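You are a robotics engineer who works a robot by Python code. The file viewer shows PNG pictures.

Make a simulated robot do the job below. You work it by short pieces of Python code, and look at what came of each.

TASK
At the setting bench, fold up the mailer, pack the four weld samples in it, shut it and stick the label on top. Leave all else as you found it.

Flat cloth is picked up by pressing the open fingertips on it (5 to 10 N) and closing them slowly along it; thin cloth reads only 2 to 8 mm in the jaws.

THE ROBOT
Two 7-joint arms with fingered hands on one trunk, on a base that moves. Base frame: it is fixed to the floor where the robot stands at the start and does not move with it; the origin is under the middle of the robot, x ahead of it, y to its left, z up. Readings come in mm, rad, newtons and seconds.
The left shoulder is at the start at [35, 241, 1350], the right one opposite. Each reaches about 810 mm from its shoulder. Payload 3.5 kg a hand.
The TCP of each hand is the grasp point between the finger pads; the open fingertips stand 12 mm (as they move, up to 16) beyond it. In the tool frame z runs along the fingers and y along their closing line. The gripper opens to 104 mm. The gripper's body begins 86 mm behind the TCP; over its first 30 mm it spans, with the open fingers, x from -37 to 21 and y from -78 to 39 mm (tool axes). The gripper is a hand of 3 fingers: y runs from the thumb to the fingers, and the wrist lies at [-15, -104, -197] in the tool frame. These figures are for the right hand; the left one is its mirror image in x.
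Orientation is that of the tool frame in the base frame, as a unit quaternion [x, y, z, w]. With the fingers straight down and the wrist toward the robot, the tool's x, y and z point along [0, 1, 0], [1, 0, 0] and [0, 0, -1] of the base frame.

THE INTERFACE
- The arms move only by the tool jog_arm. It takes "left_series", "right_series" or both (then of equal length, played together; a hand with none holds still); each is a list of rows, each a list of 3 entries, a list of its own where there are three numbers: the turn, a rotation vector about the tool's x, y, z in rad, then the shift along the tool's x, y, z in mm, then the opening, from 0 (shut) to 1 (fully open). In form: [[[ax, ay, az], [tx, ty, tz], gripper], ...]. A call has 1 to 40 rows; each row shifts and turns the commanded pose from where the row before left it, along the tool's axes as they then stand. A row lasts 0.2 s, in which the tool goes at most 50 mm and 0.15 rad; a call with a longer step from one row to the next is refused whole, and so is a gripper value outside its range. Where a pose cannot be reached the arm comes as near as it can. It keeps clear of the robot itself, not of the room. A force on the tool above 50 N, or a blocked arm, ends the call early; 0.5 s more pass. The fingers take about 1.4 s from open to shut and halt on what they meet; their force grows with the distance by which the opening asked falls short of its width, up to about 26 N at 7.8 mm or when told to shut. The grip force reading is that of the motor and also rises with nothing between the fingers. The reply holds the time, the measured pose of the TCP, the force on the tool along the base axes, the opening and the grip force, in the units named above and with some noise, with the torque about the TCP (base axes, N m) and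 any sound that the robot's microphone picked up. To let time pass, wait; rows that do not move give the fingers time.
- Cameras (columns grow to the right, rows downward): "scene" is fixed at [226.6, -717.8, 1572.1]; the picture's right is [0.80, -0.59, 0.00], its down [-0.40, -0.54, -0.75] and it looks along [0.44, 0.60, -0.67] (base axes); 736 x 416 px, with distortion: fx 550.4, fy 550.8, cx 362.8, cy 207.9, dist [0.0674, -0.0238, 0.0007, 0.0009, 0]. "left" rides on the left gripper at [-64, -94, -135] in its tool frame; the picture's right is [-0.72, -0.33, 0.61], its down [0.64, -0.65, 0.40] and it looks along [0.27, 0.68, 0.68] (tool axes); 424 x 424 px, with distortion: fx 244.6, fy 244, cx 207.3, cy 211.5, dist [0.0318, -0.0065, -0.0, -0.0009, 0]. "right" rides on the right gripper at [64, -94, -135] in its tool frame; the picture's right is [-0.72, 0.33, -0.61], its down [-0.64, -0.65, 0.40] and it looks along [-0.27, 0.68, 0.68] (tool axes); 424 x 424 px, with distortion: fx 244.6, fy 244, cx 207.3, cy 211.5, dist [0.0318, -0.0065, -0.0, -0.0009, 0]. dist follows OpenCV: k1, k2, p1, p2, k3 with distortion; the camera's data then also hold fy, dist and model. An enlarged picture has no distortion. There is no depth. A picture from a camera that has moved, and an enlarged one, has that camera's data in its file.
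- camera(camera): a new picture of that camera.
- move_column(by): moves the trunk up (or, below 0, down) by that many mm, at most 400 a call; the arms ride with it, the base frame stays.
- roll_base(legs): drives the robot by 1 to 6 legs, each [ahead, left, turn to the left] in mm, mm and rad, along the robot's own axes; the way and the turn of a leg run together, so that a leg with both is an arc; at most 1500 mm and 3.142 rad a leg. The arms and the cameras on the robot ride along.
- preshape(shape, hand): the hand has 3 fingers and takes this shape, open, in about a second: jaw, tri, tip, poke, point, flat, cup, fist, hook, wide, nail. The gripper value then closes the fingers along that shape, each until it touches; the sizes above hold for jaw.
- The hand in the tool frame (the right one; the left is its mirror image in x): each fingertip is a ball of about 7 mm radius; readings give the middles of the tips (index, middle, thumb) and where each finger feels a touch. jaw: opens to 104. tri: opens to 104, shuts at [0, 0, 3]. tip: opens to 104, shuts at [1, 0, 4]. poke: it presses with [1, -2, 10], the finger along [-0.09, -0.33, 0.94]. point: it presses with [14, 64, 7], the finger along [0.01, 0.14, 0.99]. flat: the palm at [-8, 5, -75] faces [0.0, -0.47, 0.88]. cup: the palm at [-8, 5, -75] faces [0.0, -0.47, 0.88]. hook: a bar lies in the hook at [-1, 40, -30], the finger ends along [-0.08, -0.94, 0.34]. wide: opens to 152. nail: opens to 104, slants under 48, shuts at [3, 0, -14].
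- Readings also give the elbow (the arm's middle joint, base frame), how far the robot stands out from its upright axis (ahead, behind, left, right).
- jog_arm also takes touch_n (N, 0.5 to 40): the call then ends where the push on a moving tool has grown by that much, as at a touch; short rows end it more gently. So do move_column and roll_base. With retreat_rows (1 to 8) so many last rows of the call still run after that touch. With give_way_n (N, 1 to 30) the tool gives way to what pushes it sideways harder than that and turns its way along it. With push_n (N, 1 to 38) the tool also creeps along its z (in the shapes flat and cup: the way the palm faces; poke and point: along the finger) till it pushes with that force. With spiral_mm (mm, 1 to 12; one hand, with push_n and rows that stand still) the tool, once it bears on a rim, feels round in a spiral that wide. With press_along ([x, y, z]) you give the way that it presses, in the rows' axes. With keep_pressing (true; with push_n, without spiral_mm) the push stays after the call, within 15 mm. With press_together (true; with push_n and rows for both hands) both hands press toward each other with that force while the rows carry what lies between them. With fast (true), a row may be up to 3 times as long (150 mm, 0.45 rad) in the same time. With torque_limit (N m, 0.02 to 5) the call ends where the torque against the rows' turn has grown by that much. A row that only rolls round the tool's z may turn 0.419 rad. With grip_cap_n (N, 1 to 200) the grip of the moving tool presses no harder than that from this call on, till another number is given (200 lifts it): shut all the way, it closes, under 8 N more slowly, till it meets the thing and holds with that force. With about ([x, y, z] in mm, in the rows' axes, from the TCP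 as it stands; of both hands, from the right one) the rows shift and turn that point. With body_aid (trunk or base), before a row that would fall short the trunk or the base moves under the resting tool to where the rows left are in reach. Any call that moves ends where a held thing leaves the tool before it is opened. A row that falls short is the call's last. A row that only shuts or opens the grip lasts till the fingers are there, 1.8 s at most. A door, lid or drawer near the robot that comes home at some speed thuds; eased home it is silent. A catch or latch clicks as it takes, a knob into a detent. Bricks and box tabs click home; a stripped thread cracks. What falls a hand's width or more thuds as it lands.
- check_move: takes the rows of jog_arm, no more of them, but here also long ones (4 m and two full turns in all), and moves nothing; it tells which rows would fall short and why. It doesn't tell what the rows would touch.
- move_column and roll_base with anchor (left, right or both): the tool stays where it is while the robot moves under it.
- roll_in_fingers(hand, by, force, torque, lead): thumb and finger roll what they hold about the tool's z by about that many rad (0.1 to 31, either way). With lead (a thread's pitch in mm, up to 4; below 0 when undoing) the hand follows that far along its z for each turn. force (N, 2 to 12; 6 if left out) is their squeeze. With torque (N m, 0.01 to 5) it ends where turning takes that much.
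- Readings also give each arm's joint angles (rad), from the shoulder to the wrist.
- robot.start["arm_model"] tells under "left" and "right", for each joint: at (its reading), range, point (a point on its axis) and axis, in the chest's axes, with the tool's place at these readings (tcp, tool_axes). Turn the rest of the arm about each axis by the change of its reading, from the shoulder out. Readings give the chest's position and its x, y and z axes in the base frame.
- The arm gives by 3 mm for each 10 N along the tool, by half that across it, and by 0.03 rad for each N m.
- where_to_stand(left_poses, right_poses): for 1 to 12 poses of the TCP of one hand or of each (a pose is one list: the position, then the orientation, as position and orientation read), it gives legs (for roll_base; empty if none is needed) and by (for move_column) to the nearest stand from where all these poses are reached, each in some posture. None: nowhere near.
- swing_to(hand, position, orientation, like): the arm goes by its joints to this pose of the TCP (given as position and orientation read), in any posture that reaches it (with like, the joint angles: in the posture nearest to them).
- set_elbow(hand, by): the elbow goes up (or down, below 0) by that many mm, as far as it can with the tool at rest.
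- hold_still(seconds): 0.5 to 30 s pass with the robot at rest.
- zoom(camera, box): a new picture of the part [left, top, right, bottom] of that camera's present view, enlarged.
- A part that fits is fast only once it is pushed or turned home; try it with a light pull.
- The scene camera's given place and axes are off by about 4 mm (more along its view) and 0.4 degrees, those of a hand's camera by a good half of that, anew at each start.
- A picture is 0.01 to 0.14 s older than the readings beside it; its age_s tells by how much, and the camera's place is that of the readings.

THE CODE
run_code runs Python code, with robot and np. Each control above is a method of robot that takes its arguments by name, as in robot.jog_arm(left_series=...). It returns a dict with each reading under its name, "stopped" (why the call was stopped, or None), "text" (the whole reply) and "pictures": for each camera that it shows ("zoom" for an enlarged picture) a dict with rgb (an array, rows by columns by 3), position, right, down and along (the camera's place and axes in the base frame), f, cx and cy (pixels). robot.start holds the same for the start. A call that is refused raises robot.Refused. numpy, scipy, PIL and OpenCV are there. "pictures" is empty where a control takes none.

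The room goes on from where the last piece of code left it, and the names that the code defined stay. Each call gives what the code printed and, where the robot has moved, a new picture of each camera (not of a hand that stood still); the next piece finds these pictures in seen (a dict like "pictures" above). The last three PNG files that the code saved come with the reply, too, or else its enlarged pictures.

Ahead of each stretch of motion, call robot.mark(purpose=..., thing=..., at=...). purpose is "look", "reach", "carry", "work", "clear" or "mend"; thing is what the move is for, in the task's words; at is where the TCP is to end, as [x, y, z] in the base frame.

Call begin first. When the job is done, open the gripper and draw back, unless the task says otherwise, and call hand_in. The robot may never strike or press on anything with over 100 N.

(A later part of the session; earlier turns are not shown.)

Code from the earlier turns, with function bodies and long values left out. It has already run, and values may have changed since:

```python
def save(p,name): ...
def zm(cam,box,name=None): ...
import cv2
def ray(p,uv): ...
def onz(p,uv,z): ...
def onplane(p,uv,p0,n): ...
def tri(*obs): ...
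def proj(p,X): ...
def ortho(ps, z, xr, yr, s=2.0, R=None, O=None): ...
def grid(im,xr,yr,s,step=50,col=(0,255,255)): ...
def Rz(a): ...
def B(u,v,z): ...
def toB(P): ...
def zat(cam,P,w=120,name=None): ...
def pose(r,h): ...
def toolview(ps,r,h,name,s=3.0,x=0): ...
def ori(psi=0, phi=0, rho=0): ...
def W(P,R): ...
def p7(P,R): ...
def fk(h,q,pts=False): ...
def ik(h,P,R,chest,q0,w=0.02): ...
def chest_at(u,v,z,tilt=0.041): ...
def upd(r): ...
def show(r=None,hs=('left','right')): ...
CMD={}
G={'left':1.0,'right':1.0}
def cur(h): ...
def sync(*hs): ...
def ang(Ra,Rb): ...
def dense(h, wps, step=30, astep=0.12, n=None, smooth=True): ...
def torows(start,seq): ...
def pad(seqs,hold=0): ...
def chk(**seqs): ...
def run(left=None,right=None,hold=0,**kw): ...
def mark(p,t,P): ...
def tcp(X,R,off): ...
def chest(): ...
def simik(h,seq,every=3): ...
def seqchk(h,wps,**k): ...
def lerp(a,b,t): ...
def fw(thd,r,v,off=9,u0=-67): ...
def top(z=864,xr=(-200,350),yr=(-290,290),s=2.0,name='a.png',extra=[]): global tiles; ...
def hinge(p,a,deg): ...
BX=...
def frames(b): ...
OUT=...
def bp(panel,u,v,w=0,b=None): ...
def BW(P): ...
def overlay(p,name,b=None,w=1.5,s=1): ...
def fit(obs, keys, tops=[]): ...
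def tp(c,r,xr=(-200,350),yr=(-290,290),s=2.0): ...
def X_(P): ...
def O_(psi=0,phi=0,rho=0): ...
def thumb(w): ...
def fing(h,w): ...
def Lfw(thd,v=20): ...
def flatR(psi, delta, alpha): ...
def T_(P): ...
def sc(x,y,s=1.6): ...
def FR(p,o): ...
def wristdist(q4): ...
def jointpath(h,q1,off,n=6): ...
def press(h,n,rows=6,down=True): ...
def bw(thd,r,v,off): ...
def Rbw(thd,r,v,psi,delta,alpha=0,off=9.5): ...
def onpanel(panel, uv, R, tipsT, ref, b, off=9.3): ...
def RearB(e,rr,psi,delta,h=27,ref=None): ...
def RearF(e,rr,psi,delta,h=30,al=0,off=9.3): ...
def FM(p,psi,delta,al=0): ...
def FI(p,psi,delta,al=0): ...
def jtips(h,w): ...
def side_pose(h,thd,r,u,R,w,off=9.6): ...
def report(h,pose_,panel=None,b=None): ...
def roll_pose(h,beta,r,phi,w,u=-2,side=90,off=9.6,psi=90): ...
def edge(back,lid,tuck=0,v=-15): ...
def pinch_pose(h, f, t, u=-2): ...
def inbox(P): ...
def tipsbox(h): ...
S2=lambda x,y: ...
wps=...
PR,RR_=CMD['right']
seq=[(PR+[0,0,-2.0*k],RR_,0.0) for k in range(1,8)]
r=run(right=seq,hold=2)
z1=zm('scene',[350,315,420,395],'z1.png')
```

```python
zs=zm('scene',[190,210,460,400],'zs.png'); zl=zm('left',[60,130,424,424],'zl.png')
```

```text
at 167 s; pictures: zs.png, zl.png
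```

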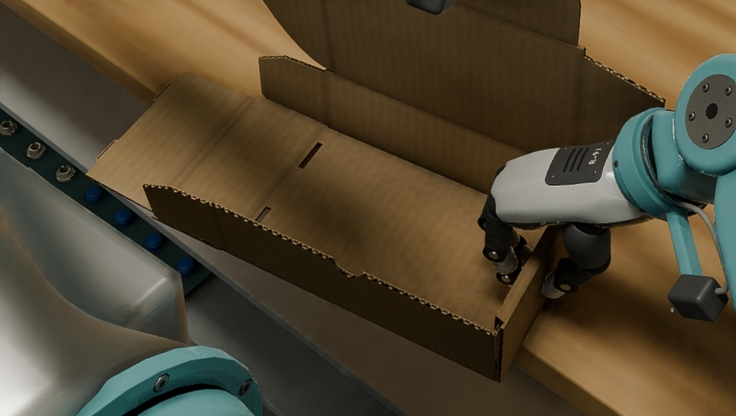

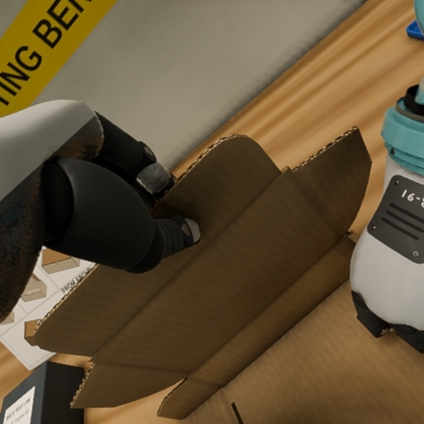

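```python
BX.update(sideR=90,topR=57,inR=123)
obs=[(zs,(86,174),'inL',(-61,238.5,0)),(zs,(186,73),'inL',(61,238.5,1.5)),(zs,(320,143),'floor',(49,101.5,1.5)),(zs,(301,167),'floor',(21,101.5,1.5)),
(zs,(259,58),'earBL',(112,167,0)),(zs,(286,57),'earBL',(125,142,0)),(zs,(144,185),'earFL',(-112,167,0)),(zs,(163,186),'earFL',(-125,142,0)),(zs,(585,48),'lid',(259.5,-97.5,0)),(zs,(664,101),'wingR',(234,-151,0)),
(z1,(353,245),'front',(-129.5,-105,0)),(z1,(367,360),'sideR',(-68,-108,0)),(z1,(374,235),'sideR',(-68,-171,0)),(z1,(41,99),'front',(-129.5,-11,0)),
(zl,(288,168),'lid',(259.5,-97.5,1.5)),(zl,(356,128),'wingR',(234,-151,0)),(zl,(222,139),'tuck',(317,-71,0)),(zl,(90,362),'lid',(259.5,97.5,1.5))]
fit(obs,['u','v','yaw','front','back','lid','tuck','wingR'])
tipsbox('left'); tipsbox('right')
def boxmove(h,start,b1,s):
    # pose of a hand that rides with the box from BX to b1 (u,v,yaw), at share s
    P,R=start; d=np.radians(b1['yaw']-BX['yaw'])*s; c0=np.array([BX['u'],BX['v'],0]); c1=c0+s*np.array([b1['u']-BX['u'],b1['v']-BX['v'],0])
    return c1+Rz(d)@(P-c0),Rz(d)@R
b1=dict(u=-58,v=55,yaw=3)
PRs=(CMD['right'][0]+[0,0,13],CMD['right'][1]); PLs=(CMD['left'][0]+[0,0,2],CMD['left'][1])
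print(CMD['left'][0],cur('left')[0],PRs[0],cur('right')[0])
sr=[(CMD['right'][0]+[0,0,7],PRs[1],0.),(*PRs,0.)]+[(*boxmove('right',PRs,b1,s),0.) for s in np.linspace(0,1,6)[1:]]
sl=[(*CMD['left'],0.),(*PLs,0.)]+[(*boxmove('left',PLs,b1,s),0.) for s in np.linspace(0,1,6)[1:]]
chk(left=sl,right=sr); print(sl[-1][0],sr[-1][0])
```

```text
{'u': -92.2, 'v': 67.9, 'yaw': 8.9, 'front': 83.8, 'back': 87.8, 'lid': 7.4, 'tuck': 2.2, 'wingR': -2.0} rms 2.15 max 9.99
left tips tool [[-5.1, 11.8, 0.6], [11.8, 6.5, 4.3], [0.3, -1.5, 0.5]]  box [[61.0, -38.1, 227.7], [59.2, -20.7, 223.1], [48.9, -30.7, 225.2]]
   touch box [[56.6, -37.5, 227.5], [56.0, -20.9, 222.9], [53.6, -30.8, 224.2]]
right tips tool [[5.9, 8.7, 3.3], [-10.7, 9.0, 1.1], [-0.2, -9.1, 0.5]]  box [[-6.1, -96.7, 26.5], [10.5, -95.6, 28.9], [0.9, -114.2, 28.6]]
   touch box [[-7.8, -99.9, 26.8], [10.7, -100.3, 28.2], [1.2, -109.7, 28.5]]
[ -36.3   43.9 1084.1] [ -37.8   44.8 1087.4] [-77.6 -35.  888.7] [-75.7 -36.  890.9]
check 7 rows: every row is in reach
left fingertips at the last pose, as now bent (base frame): [[623.0, -291.0, 1088.0], [617.0, -275.0, 1085.0], [610.0, -288.0, 1086.0]]
right fingertips at the last pose, as now bent (base frame): [[575.0, -369.0, 887.0], [591.0, -362.0, 889.0], [588.0, -383.0, 889.0]]
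[  -4.8   25.4 1086.1] [-54.1 -48.8 888.7]
at 167 s; pictures: scene
```

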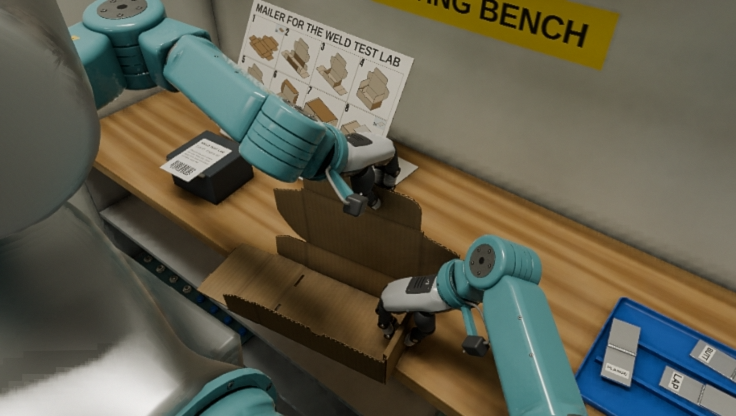

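```python
mark('mend','mailer',sr[-1][0])
r=run(left=sl,right=sr,hold=1); show(); BX.update(b1)
zs=zm('scene',[210,200,480,390]); overlay(zs,'zs.png',s=2)
```

```text
t 168.7 stopped: None
left P [  -6.2   27.2 1089.9] z [ 0.2  -0.01 -0.98] y [ 0.98 -0.1   0.2 ] F [-0.8  2.9  5.4] T [ 0.05 -0.   -0.09] w 6.1 g 26.0
   elbow [-143.   334.2 1269.8] q [ 1.73  0.18 -1.59  1.87  0.79 -1.55  1.59]
right P [-56.2 -49.8 890.5] z [-0.    0.04 -1.  ] y [-0.12  0.99  0.04] F [-1.3 -0.3  1.6] T [ 0.04 -0.01  0.02] w 10.5 g 26.1
   elbow [-257.4 -319.9 1052.8] q [ 0.76  0.57 -0.78  1.62  1.42 -1.36 -1.  ]
   > left_touch: [[-5.8, 6.9, 0.2], [10.3, 1.6, 3.2], [1.2, 1.7, 1.6]]
   > right_touch: [[6.2, 5.3, 3.0], [-10.8, 5.9, 2.3], [-1.2, -4.6, 0.6]]
   > left joints allow a turn about the tool's z of: [2.967, -1.92]
   > right joints allow a turn about the tool's z of: [2.618, -1.571]
at 169 s; pictures: scene, right, left, zs.png
```

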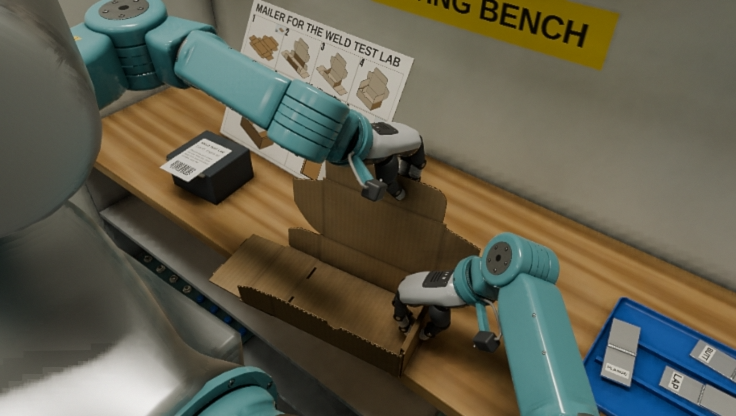

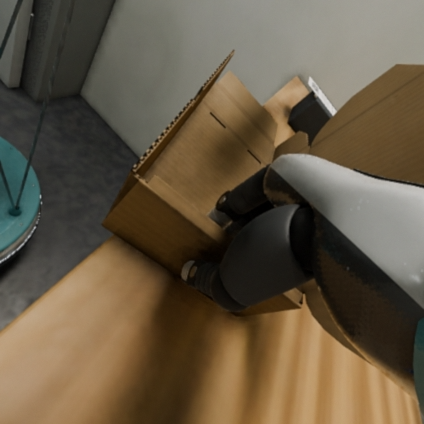

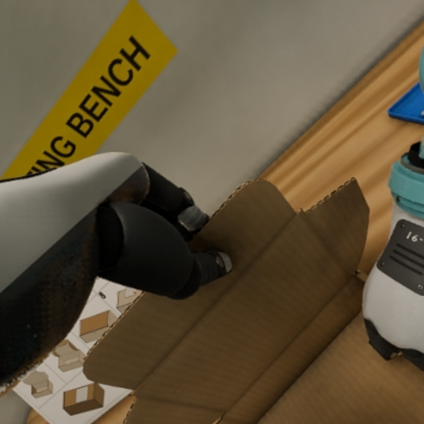

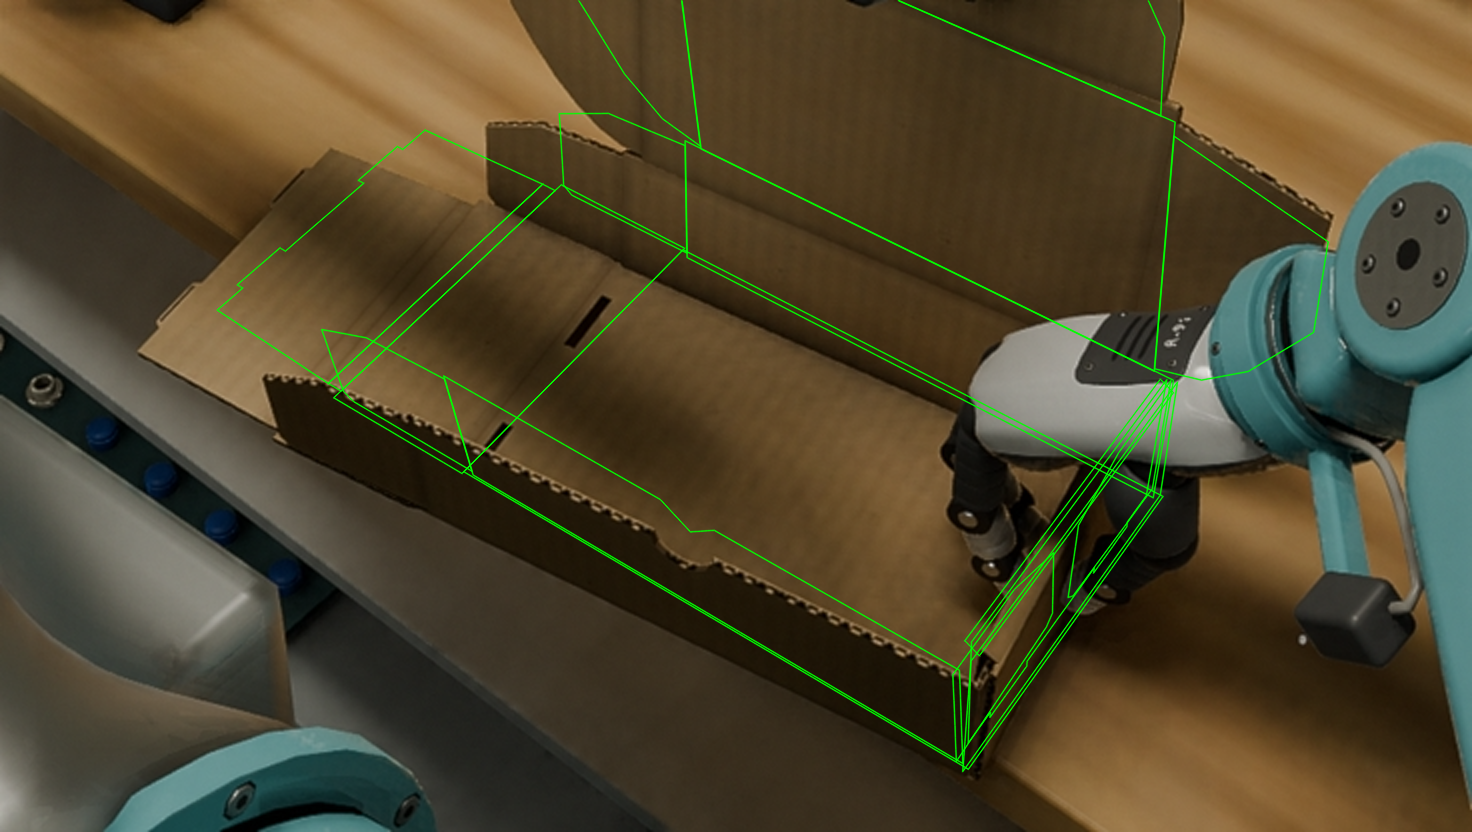

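```python
z1=zm('scene',[365,305,435,385],'z1.png')
obs=[(zs,S2(139,352),'inL',(-61,238.5,0)),(zs,S2(332,150),'inL',(61,238.5,1.5)),(zs,S2(606,297),'floor',(49,101.5,1.5)),(zs,S2(569,346),'floor',(21,101.5,1.5)),
(zs,S2(487,125),'earBL',(112,167,0)),(zs,S2(541,124),'earBL',(125,142,0)),(zs,S2(264,377),'earFL',(-112,167,0)),(zs,S2(305,380),'earFL',(-125,142,0)),(zs,S2(1180,108),'lid',(259.5,-97.5,0)),(zs,S2(1331,216),'wingR',(234,-151,0)),
(zs,S2(975,684),'front',(-129.5,-105,0)),(zs,S2(976,776),'sideR',(-68,-108,0)),(zs,S2(716,565),'front',(-129.5,-11,0))]
fit(obs,['u','v','yaw','front','back','lid'])
def resid(obs):
    for p,uv,pn,q in obs: print(pn,q,np.round(proj(p,BW(bp(pn,*q)))[0]-np.array(uv),1))
resid(obs); tipsbox('right')
```

```text
{'u': -67.9, 'v': 61.0, 'yaw': 8.9, 'front': 82.7, 'back': 84.4, 'lid': 10.0} rms 3.93 max 8.74
inL (-61, 238.5, 0) [8.4 8.2]
inL (61, 238.5, 1.5) [8.1 8.2]
floor (49, 101.5, 1.5) [4.3 3.4]
floor (21, 101.5, 1.5) [3.4 3. ]
earBL (112, 167, 0) [4.7 4.5]
earBL (125, 142, 0) [4.3 2.5]
earFL (-112, 167, 0) [2.6 2.6]
earFL (-125, 142, 0) [6.7 3.9]
lid (259.5, -97.5, 0) [-16.6  -8.3]
wingR (234, -151, 0) [-14.1  -8.6]
front (-129.5, -105, 0) [-8.1 -5.2]
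sideR (-68, -108, 0) [-3.6 -3.5]
front (-129.5, -11, 0) [-9.5 -5.3]
right tips tool [[5.9, 8.7, 3.3], [-10.7, 10.9, 2.5], [-0.3, -8.6, 0.6]]  box [[-11.2, -102.3, 26.2], [5.5, -100.7, 27.0], [-5.7, -119.9, 28.1]]
   touch box [[-11.6, -105.7, 26.3], [5.4, -105.8, 27.0], [-4.6, -115.9, 28.3]]
at 169 s; pictures: z1.png
```

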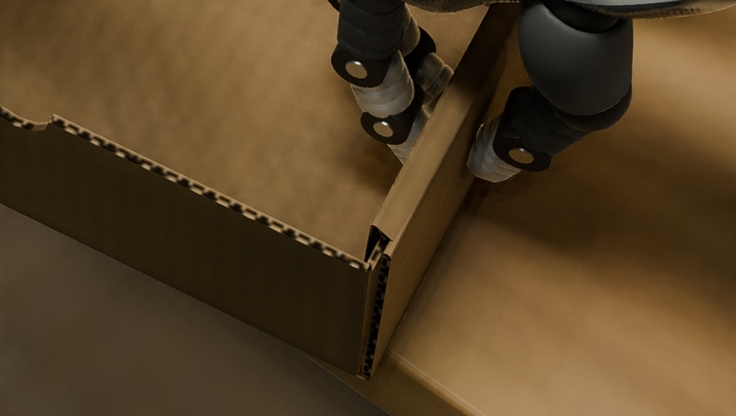

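```python
fit(obs,['u','v','z','yaw','roll','pitch','front','back','lid']); resid(obs); tipsbox('right'); tipsbox('left')
```

```text
{'u': -72.5, 'v': 57.4, 'z': 869.3, 'yaw': 10.2, 'roll': 3.1, 'pitch': -1.4, 'front': 80.1, 'back': 88.1, 'lid': 6.4} rms 0.76 max 2.2
inL (-61, 238.5, 0) [-1.1  0.3]
inL (61, 238.5, 1.5) [-0.7  0. ]
floor (49, 101.5, 1.5) [ 0.7 -0.1]
floor (21, 101.5, 1.5) [ 0.1 -0.5]
earBL (112, 167, 0) [-0.3  0.3]
earBL (125, 142, 0) [ 0.6 -0.3]
earFL (-112, 167, 0) [-1.5 -1.4]
earFL (-125, 142, 0) [4.5 1.3]
lid (259.5, -97.5, 0) [-0.4 -1.1]
wingR (234, -151, 0) [0.1 0.9]
front (-129.5, -105, 0) [0.9 1.6]
sideR (-68, -108, 0) [ 0.9 -0.5]
front (-129.5, -11, 0) [-3.8 -1.7]
right tips tool [[5.9, 8.7, 3.3], [-10.7, 10.9, 2.5], [-0.3, -8.6, 0.6]]  box [[-8.9, -98.0, 23.5], [7.8, -96.8, 24.7], [-3.8, -115.6, 26.5]]
   touch box [[-9.4, -101.4, 23.8], [7.6, -101.8, 25.0], [-2.7, -111.7, 26.5]]
left tips tool [[-5.3, 12.0, 0.8], [10.7, 5.8, 4.2], [0.0, -2.8, 1.5]]  box [[64.5, -37.6, 226.2], [63.8, -21.0, 220.8], [52.2, -28.8, 221.8]]
   touch box [[59.4, -36.7, 225.6], [59.5, -20.2, 220.8], [56.8, -28.8, 222.7]]
at 169 s; pictures: none, as the robot has not moved
```

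```python
BX.update(z=861.4,roll=0,pitch=0,u=-72,v=56)
def corner_pose(ixp,psi,phi,w,h='left'):
    R=O_(psi,phi,0); ix,mi,tb=jtips(h,w); return (X_([ixp[0],ixp[1],861.4+ixp[2]])-R@ix,R,w)
sync('left'); PL,RL_=CMD['left']
for psi,phi in [(-35,35),(-40,30),(-25,30)]:
    fin=corner_pose((-42,-103.5,75),psi,phi,42); print(psi,phi,fin[0]); report('left',fin)
    wpsL=[(PL,RL_,25),(PL+[-8,0,40],RL_,45),(PL+[-55,0,35],O_(-20,20,0),55),corner_pose((-52,-70,190),psi,phi,55),corner_pose((-47,-98,110),psi,phi,55),fin]
    s=seqchk('left',wpsL)
simik('left',s,3)
report('right',(*cur('right'),10))
```

```text
-35 35 [-114.7  -37.6  923.9]
ix [ -42.  -103.5   75. ] mid [-31.5 -90.5  75.6] th [-76.6 -71.9  43.9] mcp [-72.4 -74.9 138.6] cam [-221.9  -48.4  119.1] wr [-212.4   41.5  164.2]
13 left hand would fall short: row 8, 9, 10, 11, 12, 13 (row 8: the arm would meet the robot's body; short by 33.0 mm and 0.087 rad; another posture of the arm reaches the last pose; with body_aid the robot looks for a place from which the rows are in reach)
-40 30 [-114.1  -35.4  926. ]
ix [ -42.  -103.5   75. ] mid [-30.3 -91.5  75.5] th [-75.7 -67.4  48.1] mcp [-65.4 -76.  142. ] cam [-212.9  -35.8  134.6] wr [-192.5   50.2  183.2]
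13 left hand would fall short: row 8, 9, 10, 11, 12 (row 8: the arm would meet the robot's body; short by 19.0 mm and 0.052 rad; another posture of the arm reaches the last pose; with body_aid the robot looks for a place from which the rows are in reach)
-25 30 [-118.1  -41.   926. ]
ix [ -42.  -103.5   75. ] mid [-33.8 -88.9  75.5] th [-83.9 -77.3  48.1] mcp [-71.7 -83.  142. ] cam [-224.6  -82.3  134.6] wr [-227.2    6.   183.2]
13 left hand would fall short: row 7, 8, 9, 10, 11, 12, 13 (row 7: the arm would meet the robot's body; short by 4.0 mm and 0.0 rad; the last pose is in reach with the trunk moved by 50.0 mm; with body_aid the robot looks for a place from which the rows are in reach)
0 [  -6.2   27.2 1089.9] [ 1.73  0.18 -1.59  1.87  0.79 -1.56  1.59] elb [-145.8  335.1 1269.1] wr [-145.    55.3 1263. ] 0.0 0.0
3 [ -36.    27.2 1128.3] [ 1.79  0.2  -1.55  2.02  0.79 -1.65  1.64] elb [-148.4  340.1 1289.5] wr [-186.8   62.9 1289.6] 0.0 0.0
6 [-115.7   12.5 1087.8] [ 1.73  0.07 -1.72  2.31  0.52 -1.87  1.92] elb [-144.   302.7 1264.2] wr [-287.    65.9 1221.4] 0.0 0.0
9 [-137.7  -18.7 1010. ] [ 1.59 -0.11 -2.    2.2   0.25 -1.91  2.06] elb [-150.2  251.4 1216.1] wr [-316.6   43.9 1128.6] 0.0 0.0
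12 [-118.1  -41.   926. ] [ 1.45 -0.18 -2.17  1.92  0.12 -1.75  2.13] elb [-163.   232.3 1171.2] wr [-297.    21.7 1044.7] 0.0 0.0
ix [ -8.6 -95.1  25.8] mid [  8.2 -94.9  25.6] th [  -4.1 -119.4   26. ] mcp [ -1.6 -79.9 102.3] cam [ -73.4 -202.1  160.1] wr [   4.6 -219.6  221.7]
at 169 s; pictures: scene
```

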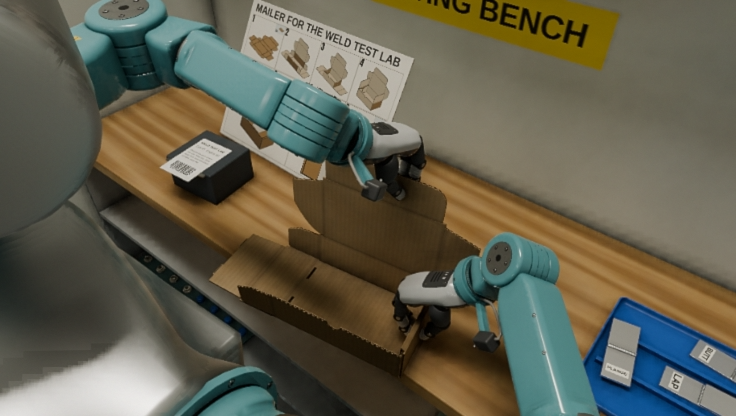

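```python
def corner_pose(ixp,psi,phi,rho,w,h='left'):
    R=O_(psi,phi,rho); ix,mi,tb=jtips(h,w); return (X_([ixp[0],ixp[1],861.4+ixp[2]])-R@ix,R,w)
for psi,phi,rho,w in [(-35,25,-20,36),(-40,25,-25,38),(-30,25,-30,34),(-45,28,-15,42),(-40,20,-15,38)]:
    fin=corner_pose((-42,-103.5,75),psi,phi,rho,w); print(psi,phi,rho,fin[0]); report('left',fin)
    wpsL=[(PL,RL_,25),(PL+[-8,0,40],RL_,45),(PL+[-50,10,35],O_(-22,15,rho/3),55),corner_pose((-25,-35,195),psi,phi,rho,55),corner_pose((-44,-88,110),psi,phi,rho,55),fin]
    s=seqchk('left',wpsL)
```

```text
-35 25 -20 [-115.   -40.4  927.9]
ix [ -42.  -103.5   75. ] mid [-31.9 -91.3  69.6] th [-80.2 -78.3  54.2] mcp [-46.8 -63.5 139.8] cam [-194.3  -31.8  166.1] wr [-170.4   63.8  187.9]
13 every row is in reach
-40 25 -25 [-115.   -39.1  927.3]
ix [ -42.  -103.5   75. ] mid [-31.2 -92.6  68.3] th [-80.6 -75.5  53.6] mcp [-40.6 -58.6 136.5] cam [-183.1  -12.2  167.8] wr [-150.    82.2  181.5]
13 every row is in reach
-30 25 -30 [-115.6  -43.8  927.9]
ix [ -42.  -103.5   75. ] mid [-33.6 -91.4  67. ] th [-82.2 -85.3  55.4] mcp [-44.  -55.  133.9] cam [-190.9  -31.5  170. ] wr [-174.3   67.9  175.5]
14 every row is in reach
-45 28 -15 [-114.3  -35.8  925.7]
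ix [ -42.  -103.5   75. ] mid [-29.6 -92.9  71.1] th [-77.8 -68.7  49.1] mcp [-48.9 -63.4 139.3] cam [-191.4   -9.3  153.4] wr [-155.1   80.6  181.3]
14 every row is in reach
-40 20 -15 [-114.5  -37.   929.9]
ix [ -42.  -103.5   75. ] mid [-30.6 -91.9  70.9] th [-78.7 -70.7  57.4] mcp [-42.6 -70.8 143.8] cam [-185.3  -26.1  176.6] wr [-150.6   62.9  209.1]
13 every row is in reach
at 169 s; pictures: scene
```

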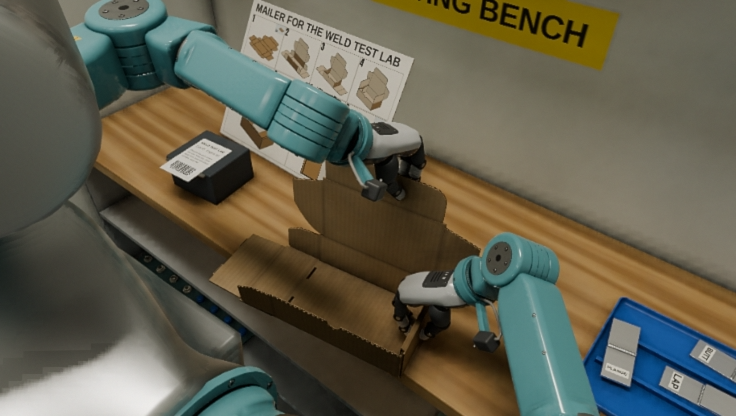

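```python
def caps(h,P,R,w):
    s=1 if h=='right' else -1; t=w/2+7; k=(104-w)/104
    C=[]
    for x0,x1 in ((6,10),(-11,-12)):
        pts=[(x0*s,t,3.5),(x0*s,t+3+11*k,-13+3*k),((x0+x1)/2*s,t+2+28*k,-36+9*k),(x1*s,28,-72)]
        for a,b,r_ in zip(pts[:-1],pts[1:],(7.5,9,10.5)): C.append((a,b,r_))
    th=[(0,-t,2.6),(0,-t-2-12*k,-18+3*k),(0,-t+6-26*k,-45),(0,-28,-80)]
    for a,b,r_ in zip(th[:-1],th[1:],(7.5,10.5,17)): C.append((a,b,r_))
    for x in (-11,7): C.append(((x*s,24,-78),(x*s,-38,-125),17))
    C.append(((-6*s,-48,-135),(-15*s,-104,-197),42)); C.append(((64*s,-94,-135),(64*s,-94,-135),22)); C.append(((64*s,-94,-135),(10*s,-70,-155),9))
    out=[]
    for a,b,r_ in C:
        a=P+R@np.array(a,float); b=P+R@np.array(b,float); n=max(2,int(np.linalg.norm(a-b)/5))
        for q in np.linspace(a,b,n): out.append([*q,r_])
    return np.array(out)
def hclear(A,B_): return float((np.linalg.norm(A[:,None,:3]-B_[None,:,:3],axis=2)-A[:,None,3]-B_[None,:,3]).min())
CR=caps('right',*cur('right'),10)
res=[]
for u in (-50,-56):
  for psi in (-15,-25,-35,-45,-55):
    for phi in (20,30,40):
      for rho in (10,0,-10,-20,-30):
        # opening that puts the thumb on the upright front wall
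        R=O_(psi,phi,rho); Rb=ori(psi,phi,rho); ix,mi,tb=jtips('left',0); d0=Rb@(tb-ix); dy=Rb@np.array([0,-1.,0])
        w=(-75.5-u-d0[0])/dy[0]
        if w<0 or w>70: continue
        p=corner_pose((u,-103.5,75),psi,phi,rho,w); th=inbox(p[0]+p[1]@jtips('left',w)[2])
        if th[2]>56: continue
        c=hclear(caps('left',*p),CR); wr=p[0]+p[1]@np.array([15,-104,-197.])
        res.append((c,u,psi,phi,rho,w,th,wr))
for c,u,psi,phi,rho,w,th,wr in sorted(res,key=lambda x:-x[0]):
    if c>2 and (wr[1]>75 or wr[0]>-270): print(round(c,1),u,psi,phi,rho,round(w),th,wr)
```

```text
14.7 -56 -45 40 10 36 [-75.5 -68.   45.5] [-290.7   80.6 1010.4]
14.4 -56 -55 40 10 54 [-75.5 -52.3  33.7] [-268.6  115.8 1004.5]
10.5 -56 -55 30 10 42 [-75.5 -57.2  49.5] [-259.5   96.3 1046.6]
10.0 -50 -45 40 10 49 [-75.5 -60.   37.2] [-288.5   85.1 1006.3]
9.9 -56 -45 40 0 29 [-75.5 -75.5  48.4] [-281.3   89.5 1010. ]
9.1 -56 -55 40 0 41 [-75.5 -65.2  40.8] [-256.6  120.4 1006.3]
6.9 -50 -55 30 10 56 [-75.5 -46.5  42.5] [-257.5  102.1 1043.1]
6.0 -50 -45 40 0 40 [-75.5 -69.5  41.3] [-278.9   93.  1006.5]
5.4 -50 -55 40 0 54 [-75.5 -56.6  32.1] [-254.4  125.2 1001.9]
4.3 -56 -45 40 -10 24 [-75.5 -81.3  51.2] [-272.3   98.8 1007. ]
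3.7 -56 -55 30 0 35 [-75.5 -65.2  51.8] [-243.7  107.6 1046.5]
3.2 -56 -35 40 -20 16 [-75.5 -90.5  56. ] [-288.7   78.2 1002.4]
2.3 -56 -55 40 -10 31 [-75.5 -73.9  46.2] [-245.4  126.7 1004.5]
at 169 s; pictures: none, as the robot has not moved
```

```python
def mid_pose(mp,psi,phi,rho,w,h='left'):
    R=O_(psi,phi,rho); ix,mi,tb=jtips(h,w); return (X_([mp[0],mp[1],861.4+mp[2]])-R@mi,R,w)
for psi,phi,rho in [(-55,40,5),(-60,35,0),(-65,35,0),(-70,35,0),(-60,25,-5)]:
    pre=mid_pose((-95,-90,50),psi,phi,rho,8); fin=mid_pose((-75,-90,50),psi,phi,rho,8); top_=corner_pose((-54,-103.5,75),psi,phi,rho,8)
    print(psi,phi,rho,pre[0],'clear',round(hclear(caps('left',*fin),CR),1),round(hclear(caps('left',*top_),CR),1)); report('left',fin); report('left',top_)
    wpsL=[(PL,RL_,25),(PL+[-8,0,40],RL_,45),(PL+[-50,10,35],O_(-25,18,0),35),mid_pose((-45,-25,190),psi,phi,rho,15),mid_pose((-98,-80,105),psi,phi,rho,8),pre,fin,mid_pose((-85,-92,90),psi,phi,rho,8),top_]
    s=seqchk('left',wpsL)
```

```text
-55 40 5 [-164.8  -48.7  906.1] clear 42.8 4.6
ix [-89.2 -98.6  47.9] mid [-75. -90.  50.] th [-93.5 -80.1  35.3] mcp [-108.7  -71.1  118.8] cam [-236.4    4.8   81.9] wr [-202.1   86.8  129.7]
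ix [ -54.  -103.5   75. ] mid [-39.8 -94.9  77.1] th [-58.2 -85.   62.4] mcp [-73.4 -76.1 146. ] cam [-201.1   -0.1  109.1] wr [-166.9   81.9  156.9]
20 left hand would fall short: row 10, 11, 12, 13, 14, 15 (row 10: the arm would meet the robot's body; short by 19.0 mm and 0.105 rad; another posture of the arm reaches the last pose; with body_aid the robot looks for a place from which the rows are in reach)
-60 35 0 [-165.3  -47.4  908. ] clear 38.3 -1.2
ix [-90.1 -97.3  49.4] mid [-75. -90.  50.] th [-94.2 -78.2  37.8] mcp [-98.5 -70.7 122.8] cam [-222.8   16.6  103.3] wr [-176.3   94.   148.3]
ix [ -54.  -103.5   75. ] mid [-38.9 -96.2  75.6] th [-58.1 -84.4  63.4] mcp [-62.5 -76.8 148.4] cam [-186.8   10.4  128.9] wr [-140.2   87.8  173.9]
20 left hand would fall short: row 12, 13, 14 (row 12: the arm would meet the robot's body; short by 26.0 mm and 0.0 rad; another posture of the arm reaches the last pose; with body_aid the robot looks for a place from which the rows are in reach)
-65 35 0 [-165.  -46.  908.] clear 38.6 -1.4
ix [-90.6 -96.   49.4] mid [-75. -90.  50.] th [-93.1 -76.6  37.8] mcp [-96.8 -68.7 122.8] cam [-213.    29.1  103.3] wr [-159.8  102.1  148.3]
ix [ -54.  -103.5   75. ] mid [-38.4 -97.5  75.6] th [-56.4 -84.1  63.4] mcp [-60.1 -76.2 148.4] cam [-176.3   21.6  128.9] wr [-123.2   94.6  173.9]
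21 left hand would fall short: row 13, 14, 15 (row 13: the arm would meet the robot's body; short by 4.0 mm and 0.0 rad; another posture of the arm reaches the last pose; with body_aid the robot looks for a place from which the rows are in reach)
-70 35 0 [-164.7  -44.7  908. ] clear 38.9 -1.6
ix [-91.1 -94.6  49.4] mid [-75. -90.  50.] th [-91.8 -75.   37.8] mcp [-94.8 -66.9 122.8] cam [-202.    40.7  103.3] wr [-142.8  108.8  148.3]
ix [ -54.  -103.5   75. ] mid [-37.9 -98.9  75.6] th [-54.7 -83.9  63.4] mcp [-57.7 -75.8 148.4] cam [-165.    31.8  128.9] wr [-105.7   99.9  173.9]
22 every row is in reach
-60 25 -5 [-165.6  -47.1  911.1] clear 32.7 -7.0
ix [-90.1 -97.2  51.1] mid [-75. -90.  50.] th [-95.7 -77.   42.4] mcp [-86.2 -78.6 127.3] cam [-210.5   10.1  137.5] wr [-156.1   82.2  182.4]
ix [ -54.  -103.5   75. ] mid [-38.9 -96.3  73.9] th [-59.6 -83.2  66.3] mcp [-50.1 -84.9 151.2] cam [-174.5    3.8  161.5] wr [-120.    76.   206.3]
20 left hand would fall short: row 12, 13, 14 (row 12: the arm would meet the robot's body; short by 14.0 mm and 0.0 rad; another posture of the arm reaches the last pose; with body_aid the robot looks for a place from which the rows are in reach)
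at 169 s; pictures: scene
```

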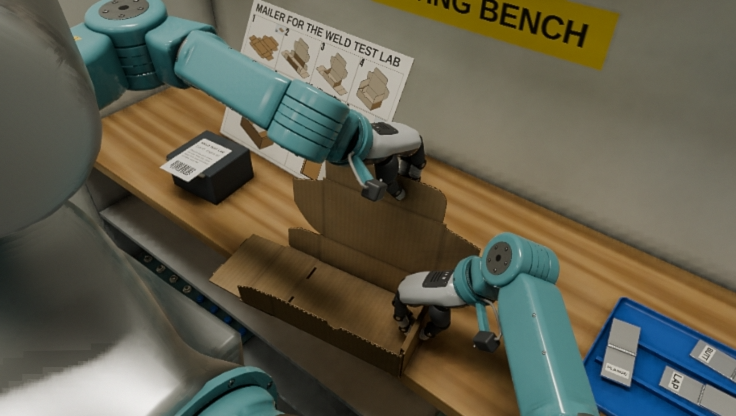

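```python
def panel_clear(A,panels,b=None):
    # smallest distance from capsule points to the given panels
    F=frames(b or BX); best=(1e9,None)
    for k in panels:
        Q=(np.linalg.inv(F[k])@np.c_[A[:,:3],np.ones(len(A))].T).T[:,:3]; poly=np.array(OUT[k],np.float32)
        d2=np.array([max(0,-cv2.pointPolygonTest(poly,(float(q[0]),float(q[1])),True)) for q in Q])
        d=np.hypot(d2,np.maximum(0,np.abs(Q[:,2])-1.5))-A[:,3]
        if d.min()<best[0]: best=(round(float(d.min()),1),k)
    return best
PRc,RRc=cur('right'); CR=caps('right',PRc+[0,0,-17],RRc,11)
b90=dict(BX); b90.update(front=90)
for psi in (-70,-80,-90):
  for phi in (30,40,50):
    for rho in (10,20):
      for w in (0,25):
        p=corner_pose((-54,-103.5,75),psi,phi,rho,w); A=caps('left',*p); c=hclear(A,CR); pc=panel_clear(A,['front'],b90); wr=p[0]+p[1]@np.array([15,-104,-197.])
        if c>6 and pc[0]>1: print(psi,phi,rho,w,round(c,1),pc,wr)
p=mid_pose((-95,-90,50),-70,35,0,8); print(p[0]+p[1]@np.array([15,-104,-197.]))
```

```text
-70 30 20 0 7.5 (7.1, 'front') [-223.5  103.3 1055.2]
-70 40 20 0 8.7 (2.8, 'front') [-221.8  124.7 1021.5]
-80 30 20 0 8.2 (9.5, 'front') [-194.1  121.1 1055.2]
-80 30 20 25 8.3 (2.3, 'front') [-195.9  132.  1049.3]
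-80 40 20 0 8.7 (6.5, 'front') [-188.7  141.9 1021.5]
-80 40 20 25 8.9 (1.4, 'front') [-189.5  151.9 1014. ]
-80 50 20 0 9.1 (3.6, 'front') [-180.3  156.9  985.5]
-90 30 20 0 9.1 (9.8, 'front') [-162.1  133.6 1055.2]
-90 30 20 25 8.8 (9.8, 'front') [-162.   144.7 1049.3]
-90 40 20 0 9.0 (9.8, 'front') [-153.2  153.2 1021.5]
-90 40 20 25 8.7 (7.1, 'front') [-152.2  163.1 1014. ]
-90 50 20 0 9.0 (8.1, 'front') [-142.3  166.5  985.5]
-90 50 20 25 8.6 (4.1, 'front') [-140.5  175.   976.5]
[-251.5  134.1 1009.7]
at 169 s; pictures: none, as the robot has not moved
```

```python
psi,phi,rho=-72,35,0
pre=mid_pose((-96,-88,50),psi,phi,rho,0); fin=mid_pose((-75,-88,50),psi,phi,rho,0); top_=corner_pose((-54,-103.5,75),-78,33,20,0)
wpsL=[(PL+[0,2,0],RL_,22),(PL+[-8,4,42],RL_,45),(PL+[-50,15,35],O_(-28,18,0),35),mid_pose((-45,-20,190),psi,phi,rho,15),mid_pose((-98,-78,105),psi,phi,rho,0),pre]
s=seqchk('left',wpsL+[fin,mid_pose((-86,-92,90),-75,34,8,0),top_])
seq=dense('left',wpsL,step=28)
seq=[(PL,RL_,14/104),(PL,RL_,24/104)]+seq[1:]
print([round(hclear(caps('left',P,R,g*104),caps('right',PRc,RRc,11))) for P,R,g in seq])
mark('reach','mailer front wall',pre[0])
r=run(left=seq); show()
zs=zm('scene',[210,200,480,390]); overlay(zs,'zs.png',s=2)
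```

```text
22 every row is in reach
[97, 96, 101, 118, 123, 121, 116, 112, 108, 104, 101, 100, 92, 83, 72, 64, 63, 63, 59, 59]
t 174.5 stopped: None
left P [-163.6  -44.1  907.2] z [ 0.27 -0.5  -0.82] y [ 0.39 -0.72  0.57] F [-0.9 -0.2 -0.2] T [-0.    0.02 -0.02] w 0.0 g 26.7
   elbow [-230.9  412.1 1066.5] q [ 0.98  0.44 -1.78  2.03 -0.43 -0.63  1.36]
right P [-54.7 -48.4 890.1] z [-0.    0.04 -1.  ] y [-0.11  0.99  0.04] F [-0.5  0.7  2.9] T [-0.02 -0.03  0.03] w 10.9 g 25.5
   elbow [-257.4 -319.9 1052.8] q [ 0.76  0.57 -0.78  1.62  1.42 -1.36 -1.  ]
   > right_touch: [[7.5, 5.0, 3.1], [-10.6, 5.8, 0.4], [0.0, -3.2, 0.7]]
   > left joints allow a turn about the tool's z of: [4.014, -0.524]
at 174 s; pictures: scene, left, zs.png
```

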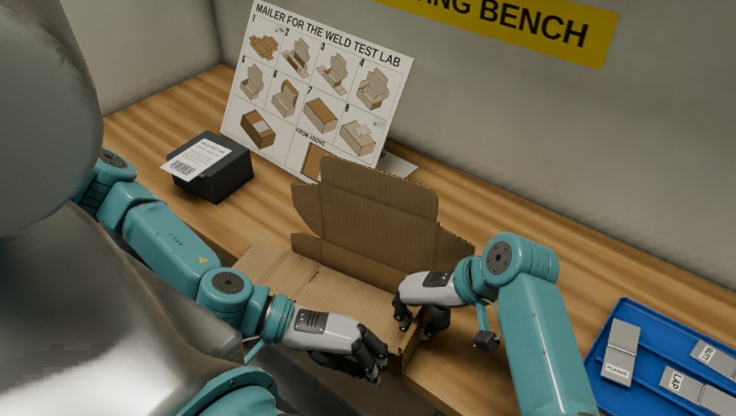

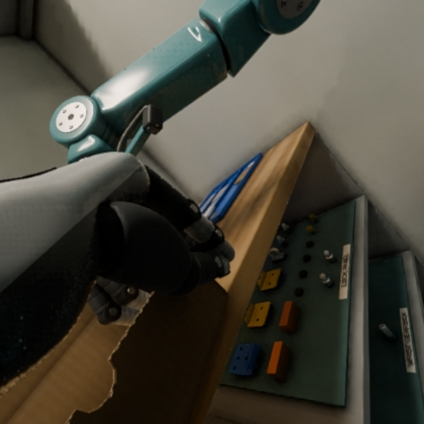

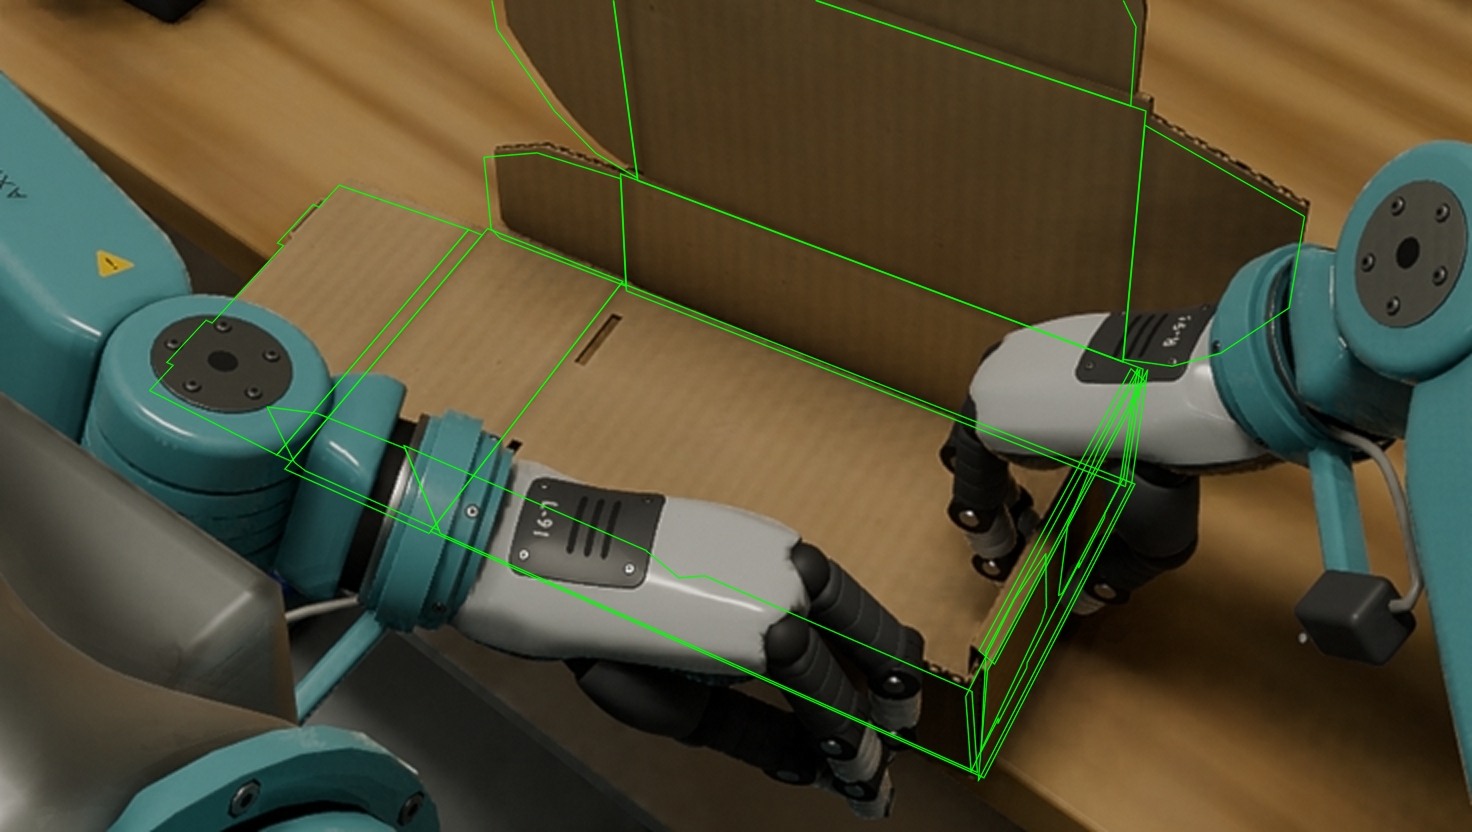

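```python
BX.update(u=-69.5,v=57.5,yaw=9.6)
PR,RR_=CMD['right']
seq=[(PR,RR_,0.)]+[(PR+[0,0,-3.2*k],RR_,0.) for k in range(1,9)]
mark('work','mailer right side wall',seq[-1][0])
r=run(right=seq,hold=2,grip_cap_n=9,touch_n=26); show(); tipsbox('right')
z1=zm('scene',[365,305,435,385]); overlay(z1,'z1.png',s=1)
```

```text
t 176.9 stopped: None
left P [-162.9  -42.2  907.3] z [ 0.27 -0.5  -0.82] y [ 0.39 -0.72  0.57] F [0.8 0.1 0.4] T [-0.04 -0.04  0.  ] w 0.0 g 25.8
   elbow [-230.5  413.6 1068.5] q [ 0.98  0.45 -1.78  2.03 -0.43 -0.63  1.36]
right P [-53.5 -48.2 872.4] z [-0.    0.05 -1.  ] y [-0.11  0.99  0.05] F [ 0.4 -0.8 19. ] T [ 0.15  0.14 -0.07] w 10.9 g 9.1
   elbow [-256.5 -314.8 1046.8] q [ 0.74  0.56 -0.78  1.57  1.41 -1.33 -1.05]
   > left_mean force: [-0.05, -0.03, -0.26]
   > right_mean force: [-1.04, -0.47, 18.61]
   > right_touch: [[9.3, 7.6, 8.0], [-9.3, 5.6, 6.3], [1.8, -5.1, 3.2]]
   > right joints allow a turn about the tool's z of: [2.269, -2.443]
right tips tool [[5.8, 8.9, 3.0], [-10.7, 10.3, 3.5], [2.0, -10.3, 2.8]]  box [[-7.1, -97.5, 8.5], [9.4, -97.0, 8.1], [-4.4, -116.9, 7.7]]
   touch box [[-10.7, -98.4, 3.4], [7.8, -101.5, 5.0], [-3.9, -111.7, 7.5]]
at 177 s; pictures: scene, right, z1.png
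```

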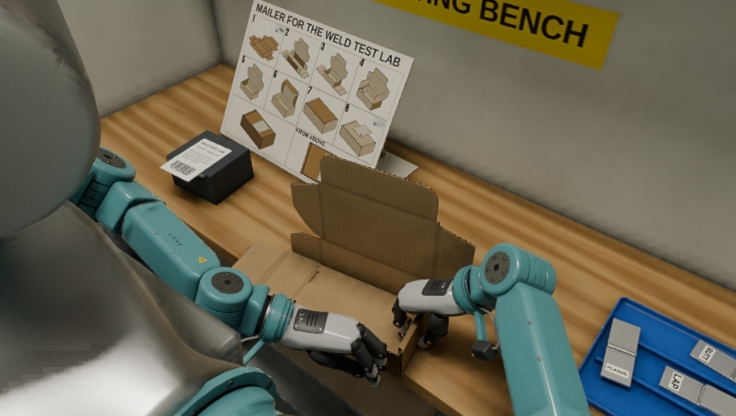

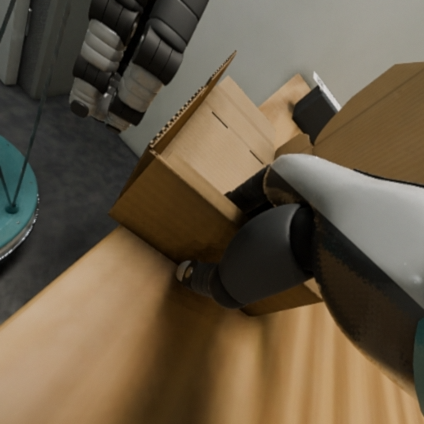

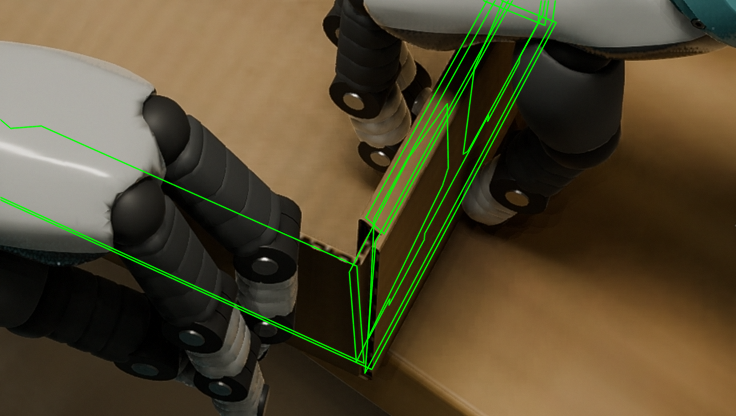

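```python
sync('left')
fin=mid_pose((-73,-88,50),-72,35,0,0)
mark('work','mailer front wall',fin[0])
r=run(left=dense('left',[fin],step=3.5),hold=2,touch_n=12); show(); tipsbox('left')
zr=zm('right',[95,115,215,235],'zr.png'); z1=zm('scene',[365,305,435,385],'z1.png')
```

```text
t 179.2 stopped: None
left P [-143.1  -44.5  912. ] z [ 0.26 -0.51 -0.82] y [ 0.38 -0.73  0.58] F [-4.  -0.9  0.4] T [ 0.03 -0.07 -0.05] w 0.0 g 25.9
   elbow [-221.5  413.2 1073.7] q [ 1.02  0.45 -1.77  1.98 -0.39 -0.55  1.36]
right P [-53.4 -48.2 872.4] z [ 0.    0.05 -1.  ] y [-0.11  0.99  0.05] F [ 0.9  0.6 19.8] T [ 0.1   0.12 -0.04] w 10.8 g 9.0
   elbow [-256.5 -314.8 1046.8] q [ 0.74  0.56 -0.78  1.57  1.41 -1.33 -1.05]
   > left_mean force: [-4.53, -2.94, 0.78]
   > left_touch: [-, [18.4, 17.6, -3.8], -]
   > right_mean force: [0.61, 0.75, 19.58]
   > right_touch: [[8.6, 8.4, 7.8], [-9.4, 6.9, 7.6], [2.0, -5.3, 3.0]]
   > left joints allow a turn about the tool's z of: [4.363, -0.873]
left tips tool [[-4.9, 4.3, 4.1], [11.3, 0.6, 3.5], [2.0, 0.1, 0.8]]  box [[-92.5, -95.4, 49.8], [-78.1, -87.3, 48.0], [-87.5, -88.3, 50.0]]
   touch box [None, [-68.3, -94.4, 63.8], None]
at 180 s; pictures: scene, left, zr.png, z1.png
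```

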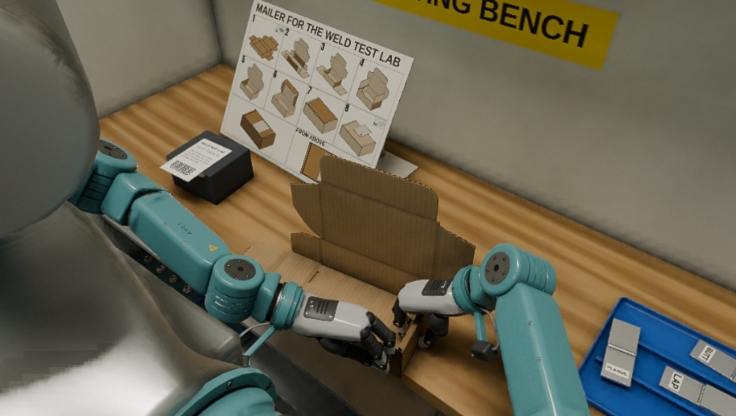

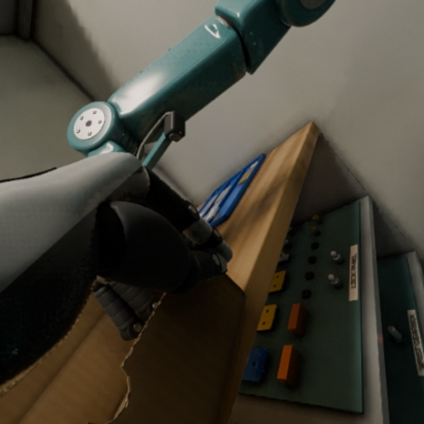

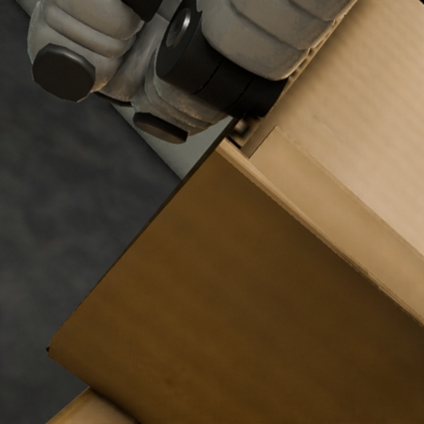

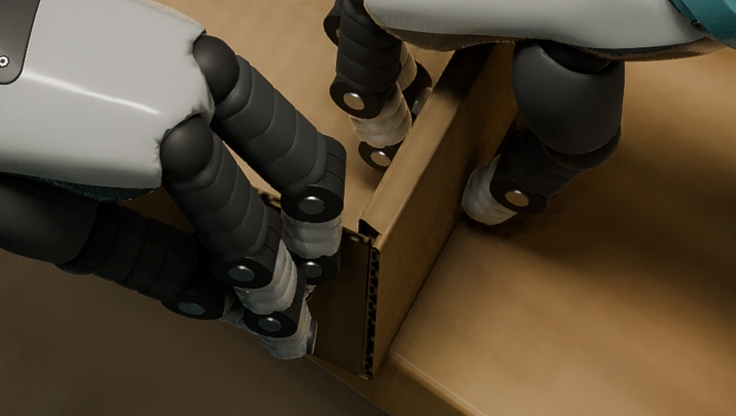

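```python
ixA=np.array([-4.9,4.3,4.1])
def ixpose(q,psi,phi,rho,w=0): R=O_(psi,phi,rho); return (X_([q[0],q[1],861.4+q[2]])-R@ixA,R,w)
wpsL=[ixpose((-97,-96,58),-72,35,2),ixpose((-90,-100,82),-75,34,10),ixpose((-70,-103,86),-78,33,18),ixpose((-53,-103.5,81),-78,33,20)]
s=seqchk('left',wpsL,step=14)
CR=caps('right',*cur('right'),11); print([round(hclear(caps('left',P,R,0),CR)) for P,R,g in s])
mark('reach','mailer right side wall',wpsL[-1][0])
r=run(left=s,hold=1); show(); tipsbox('left')
zr=zm('right',[115,115,245,245],'zr.png'); z1=zm('scene',[365,305,435,385],'z1.png')
```

```text
6 every row is in reach
[43, 45, 42, 32, 18, 7]
t 183.3 stopped: None
left P [-103.8  -49.5  946.1] z [ 0.47 -0.41 -0.79] y [ 0.14 -0.84  0.52] F [ 0.7  0.1 -0.2] T [ 0.01  0.01 -0.03] w 0.0 g 25.7
   elbow [-178.8  388.3 1132.8] q [ 1.28  0.37 -1.89  1.98 -0.3  -0.63  1.18]
right P [-53.5 -48.2 872.4] z [-0.    0.05 -1.  ] y [-0.11  0.99  0.05] F [ 0.5  1.2 18.6] T [ 0.12  0.13 -0.03] w 10.8 g 9.4
   elbow [-256.5 -314.8 1046.8] q [ 0.74  0.56 -0.78  1.57  1.41 -1.33 -1.05]
   > right_touch: [[8.9, 7.6, 8.0], [-8.6, 7.1, 7.3], [2.1, -5.0, 2.8]]
   > left joints allow a turn about the tool's z of: [4.538, -1.222]
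left tips tool [[-4.9, 4.3, 4.1], [11.3, 0.6, 3.5], [2.0, 0.1, 0.8]]  box [[-54.6, -106.4, 82.0], [-39.9, -99.7, 86.1], [-49.5, -99.8, 84.8]]
at 184 s; pictures: scene, left, zr.png, z1.png
```

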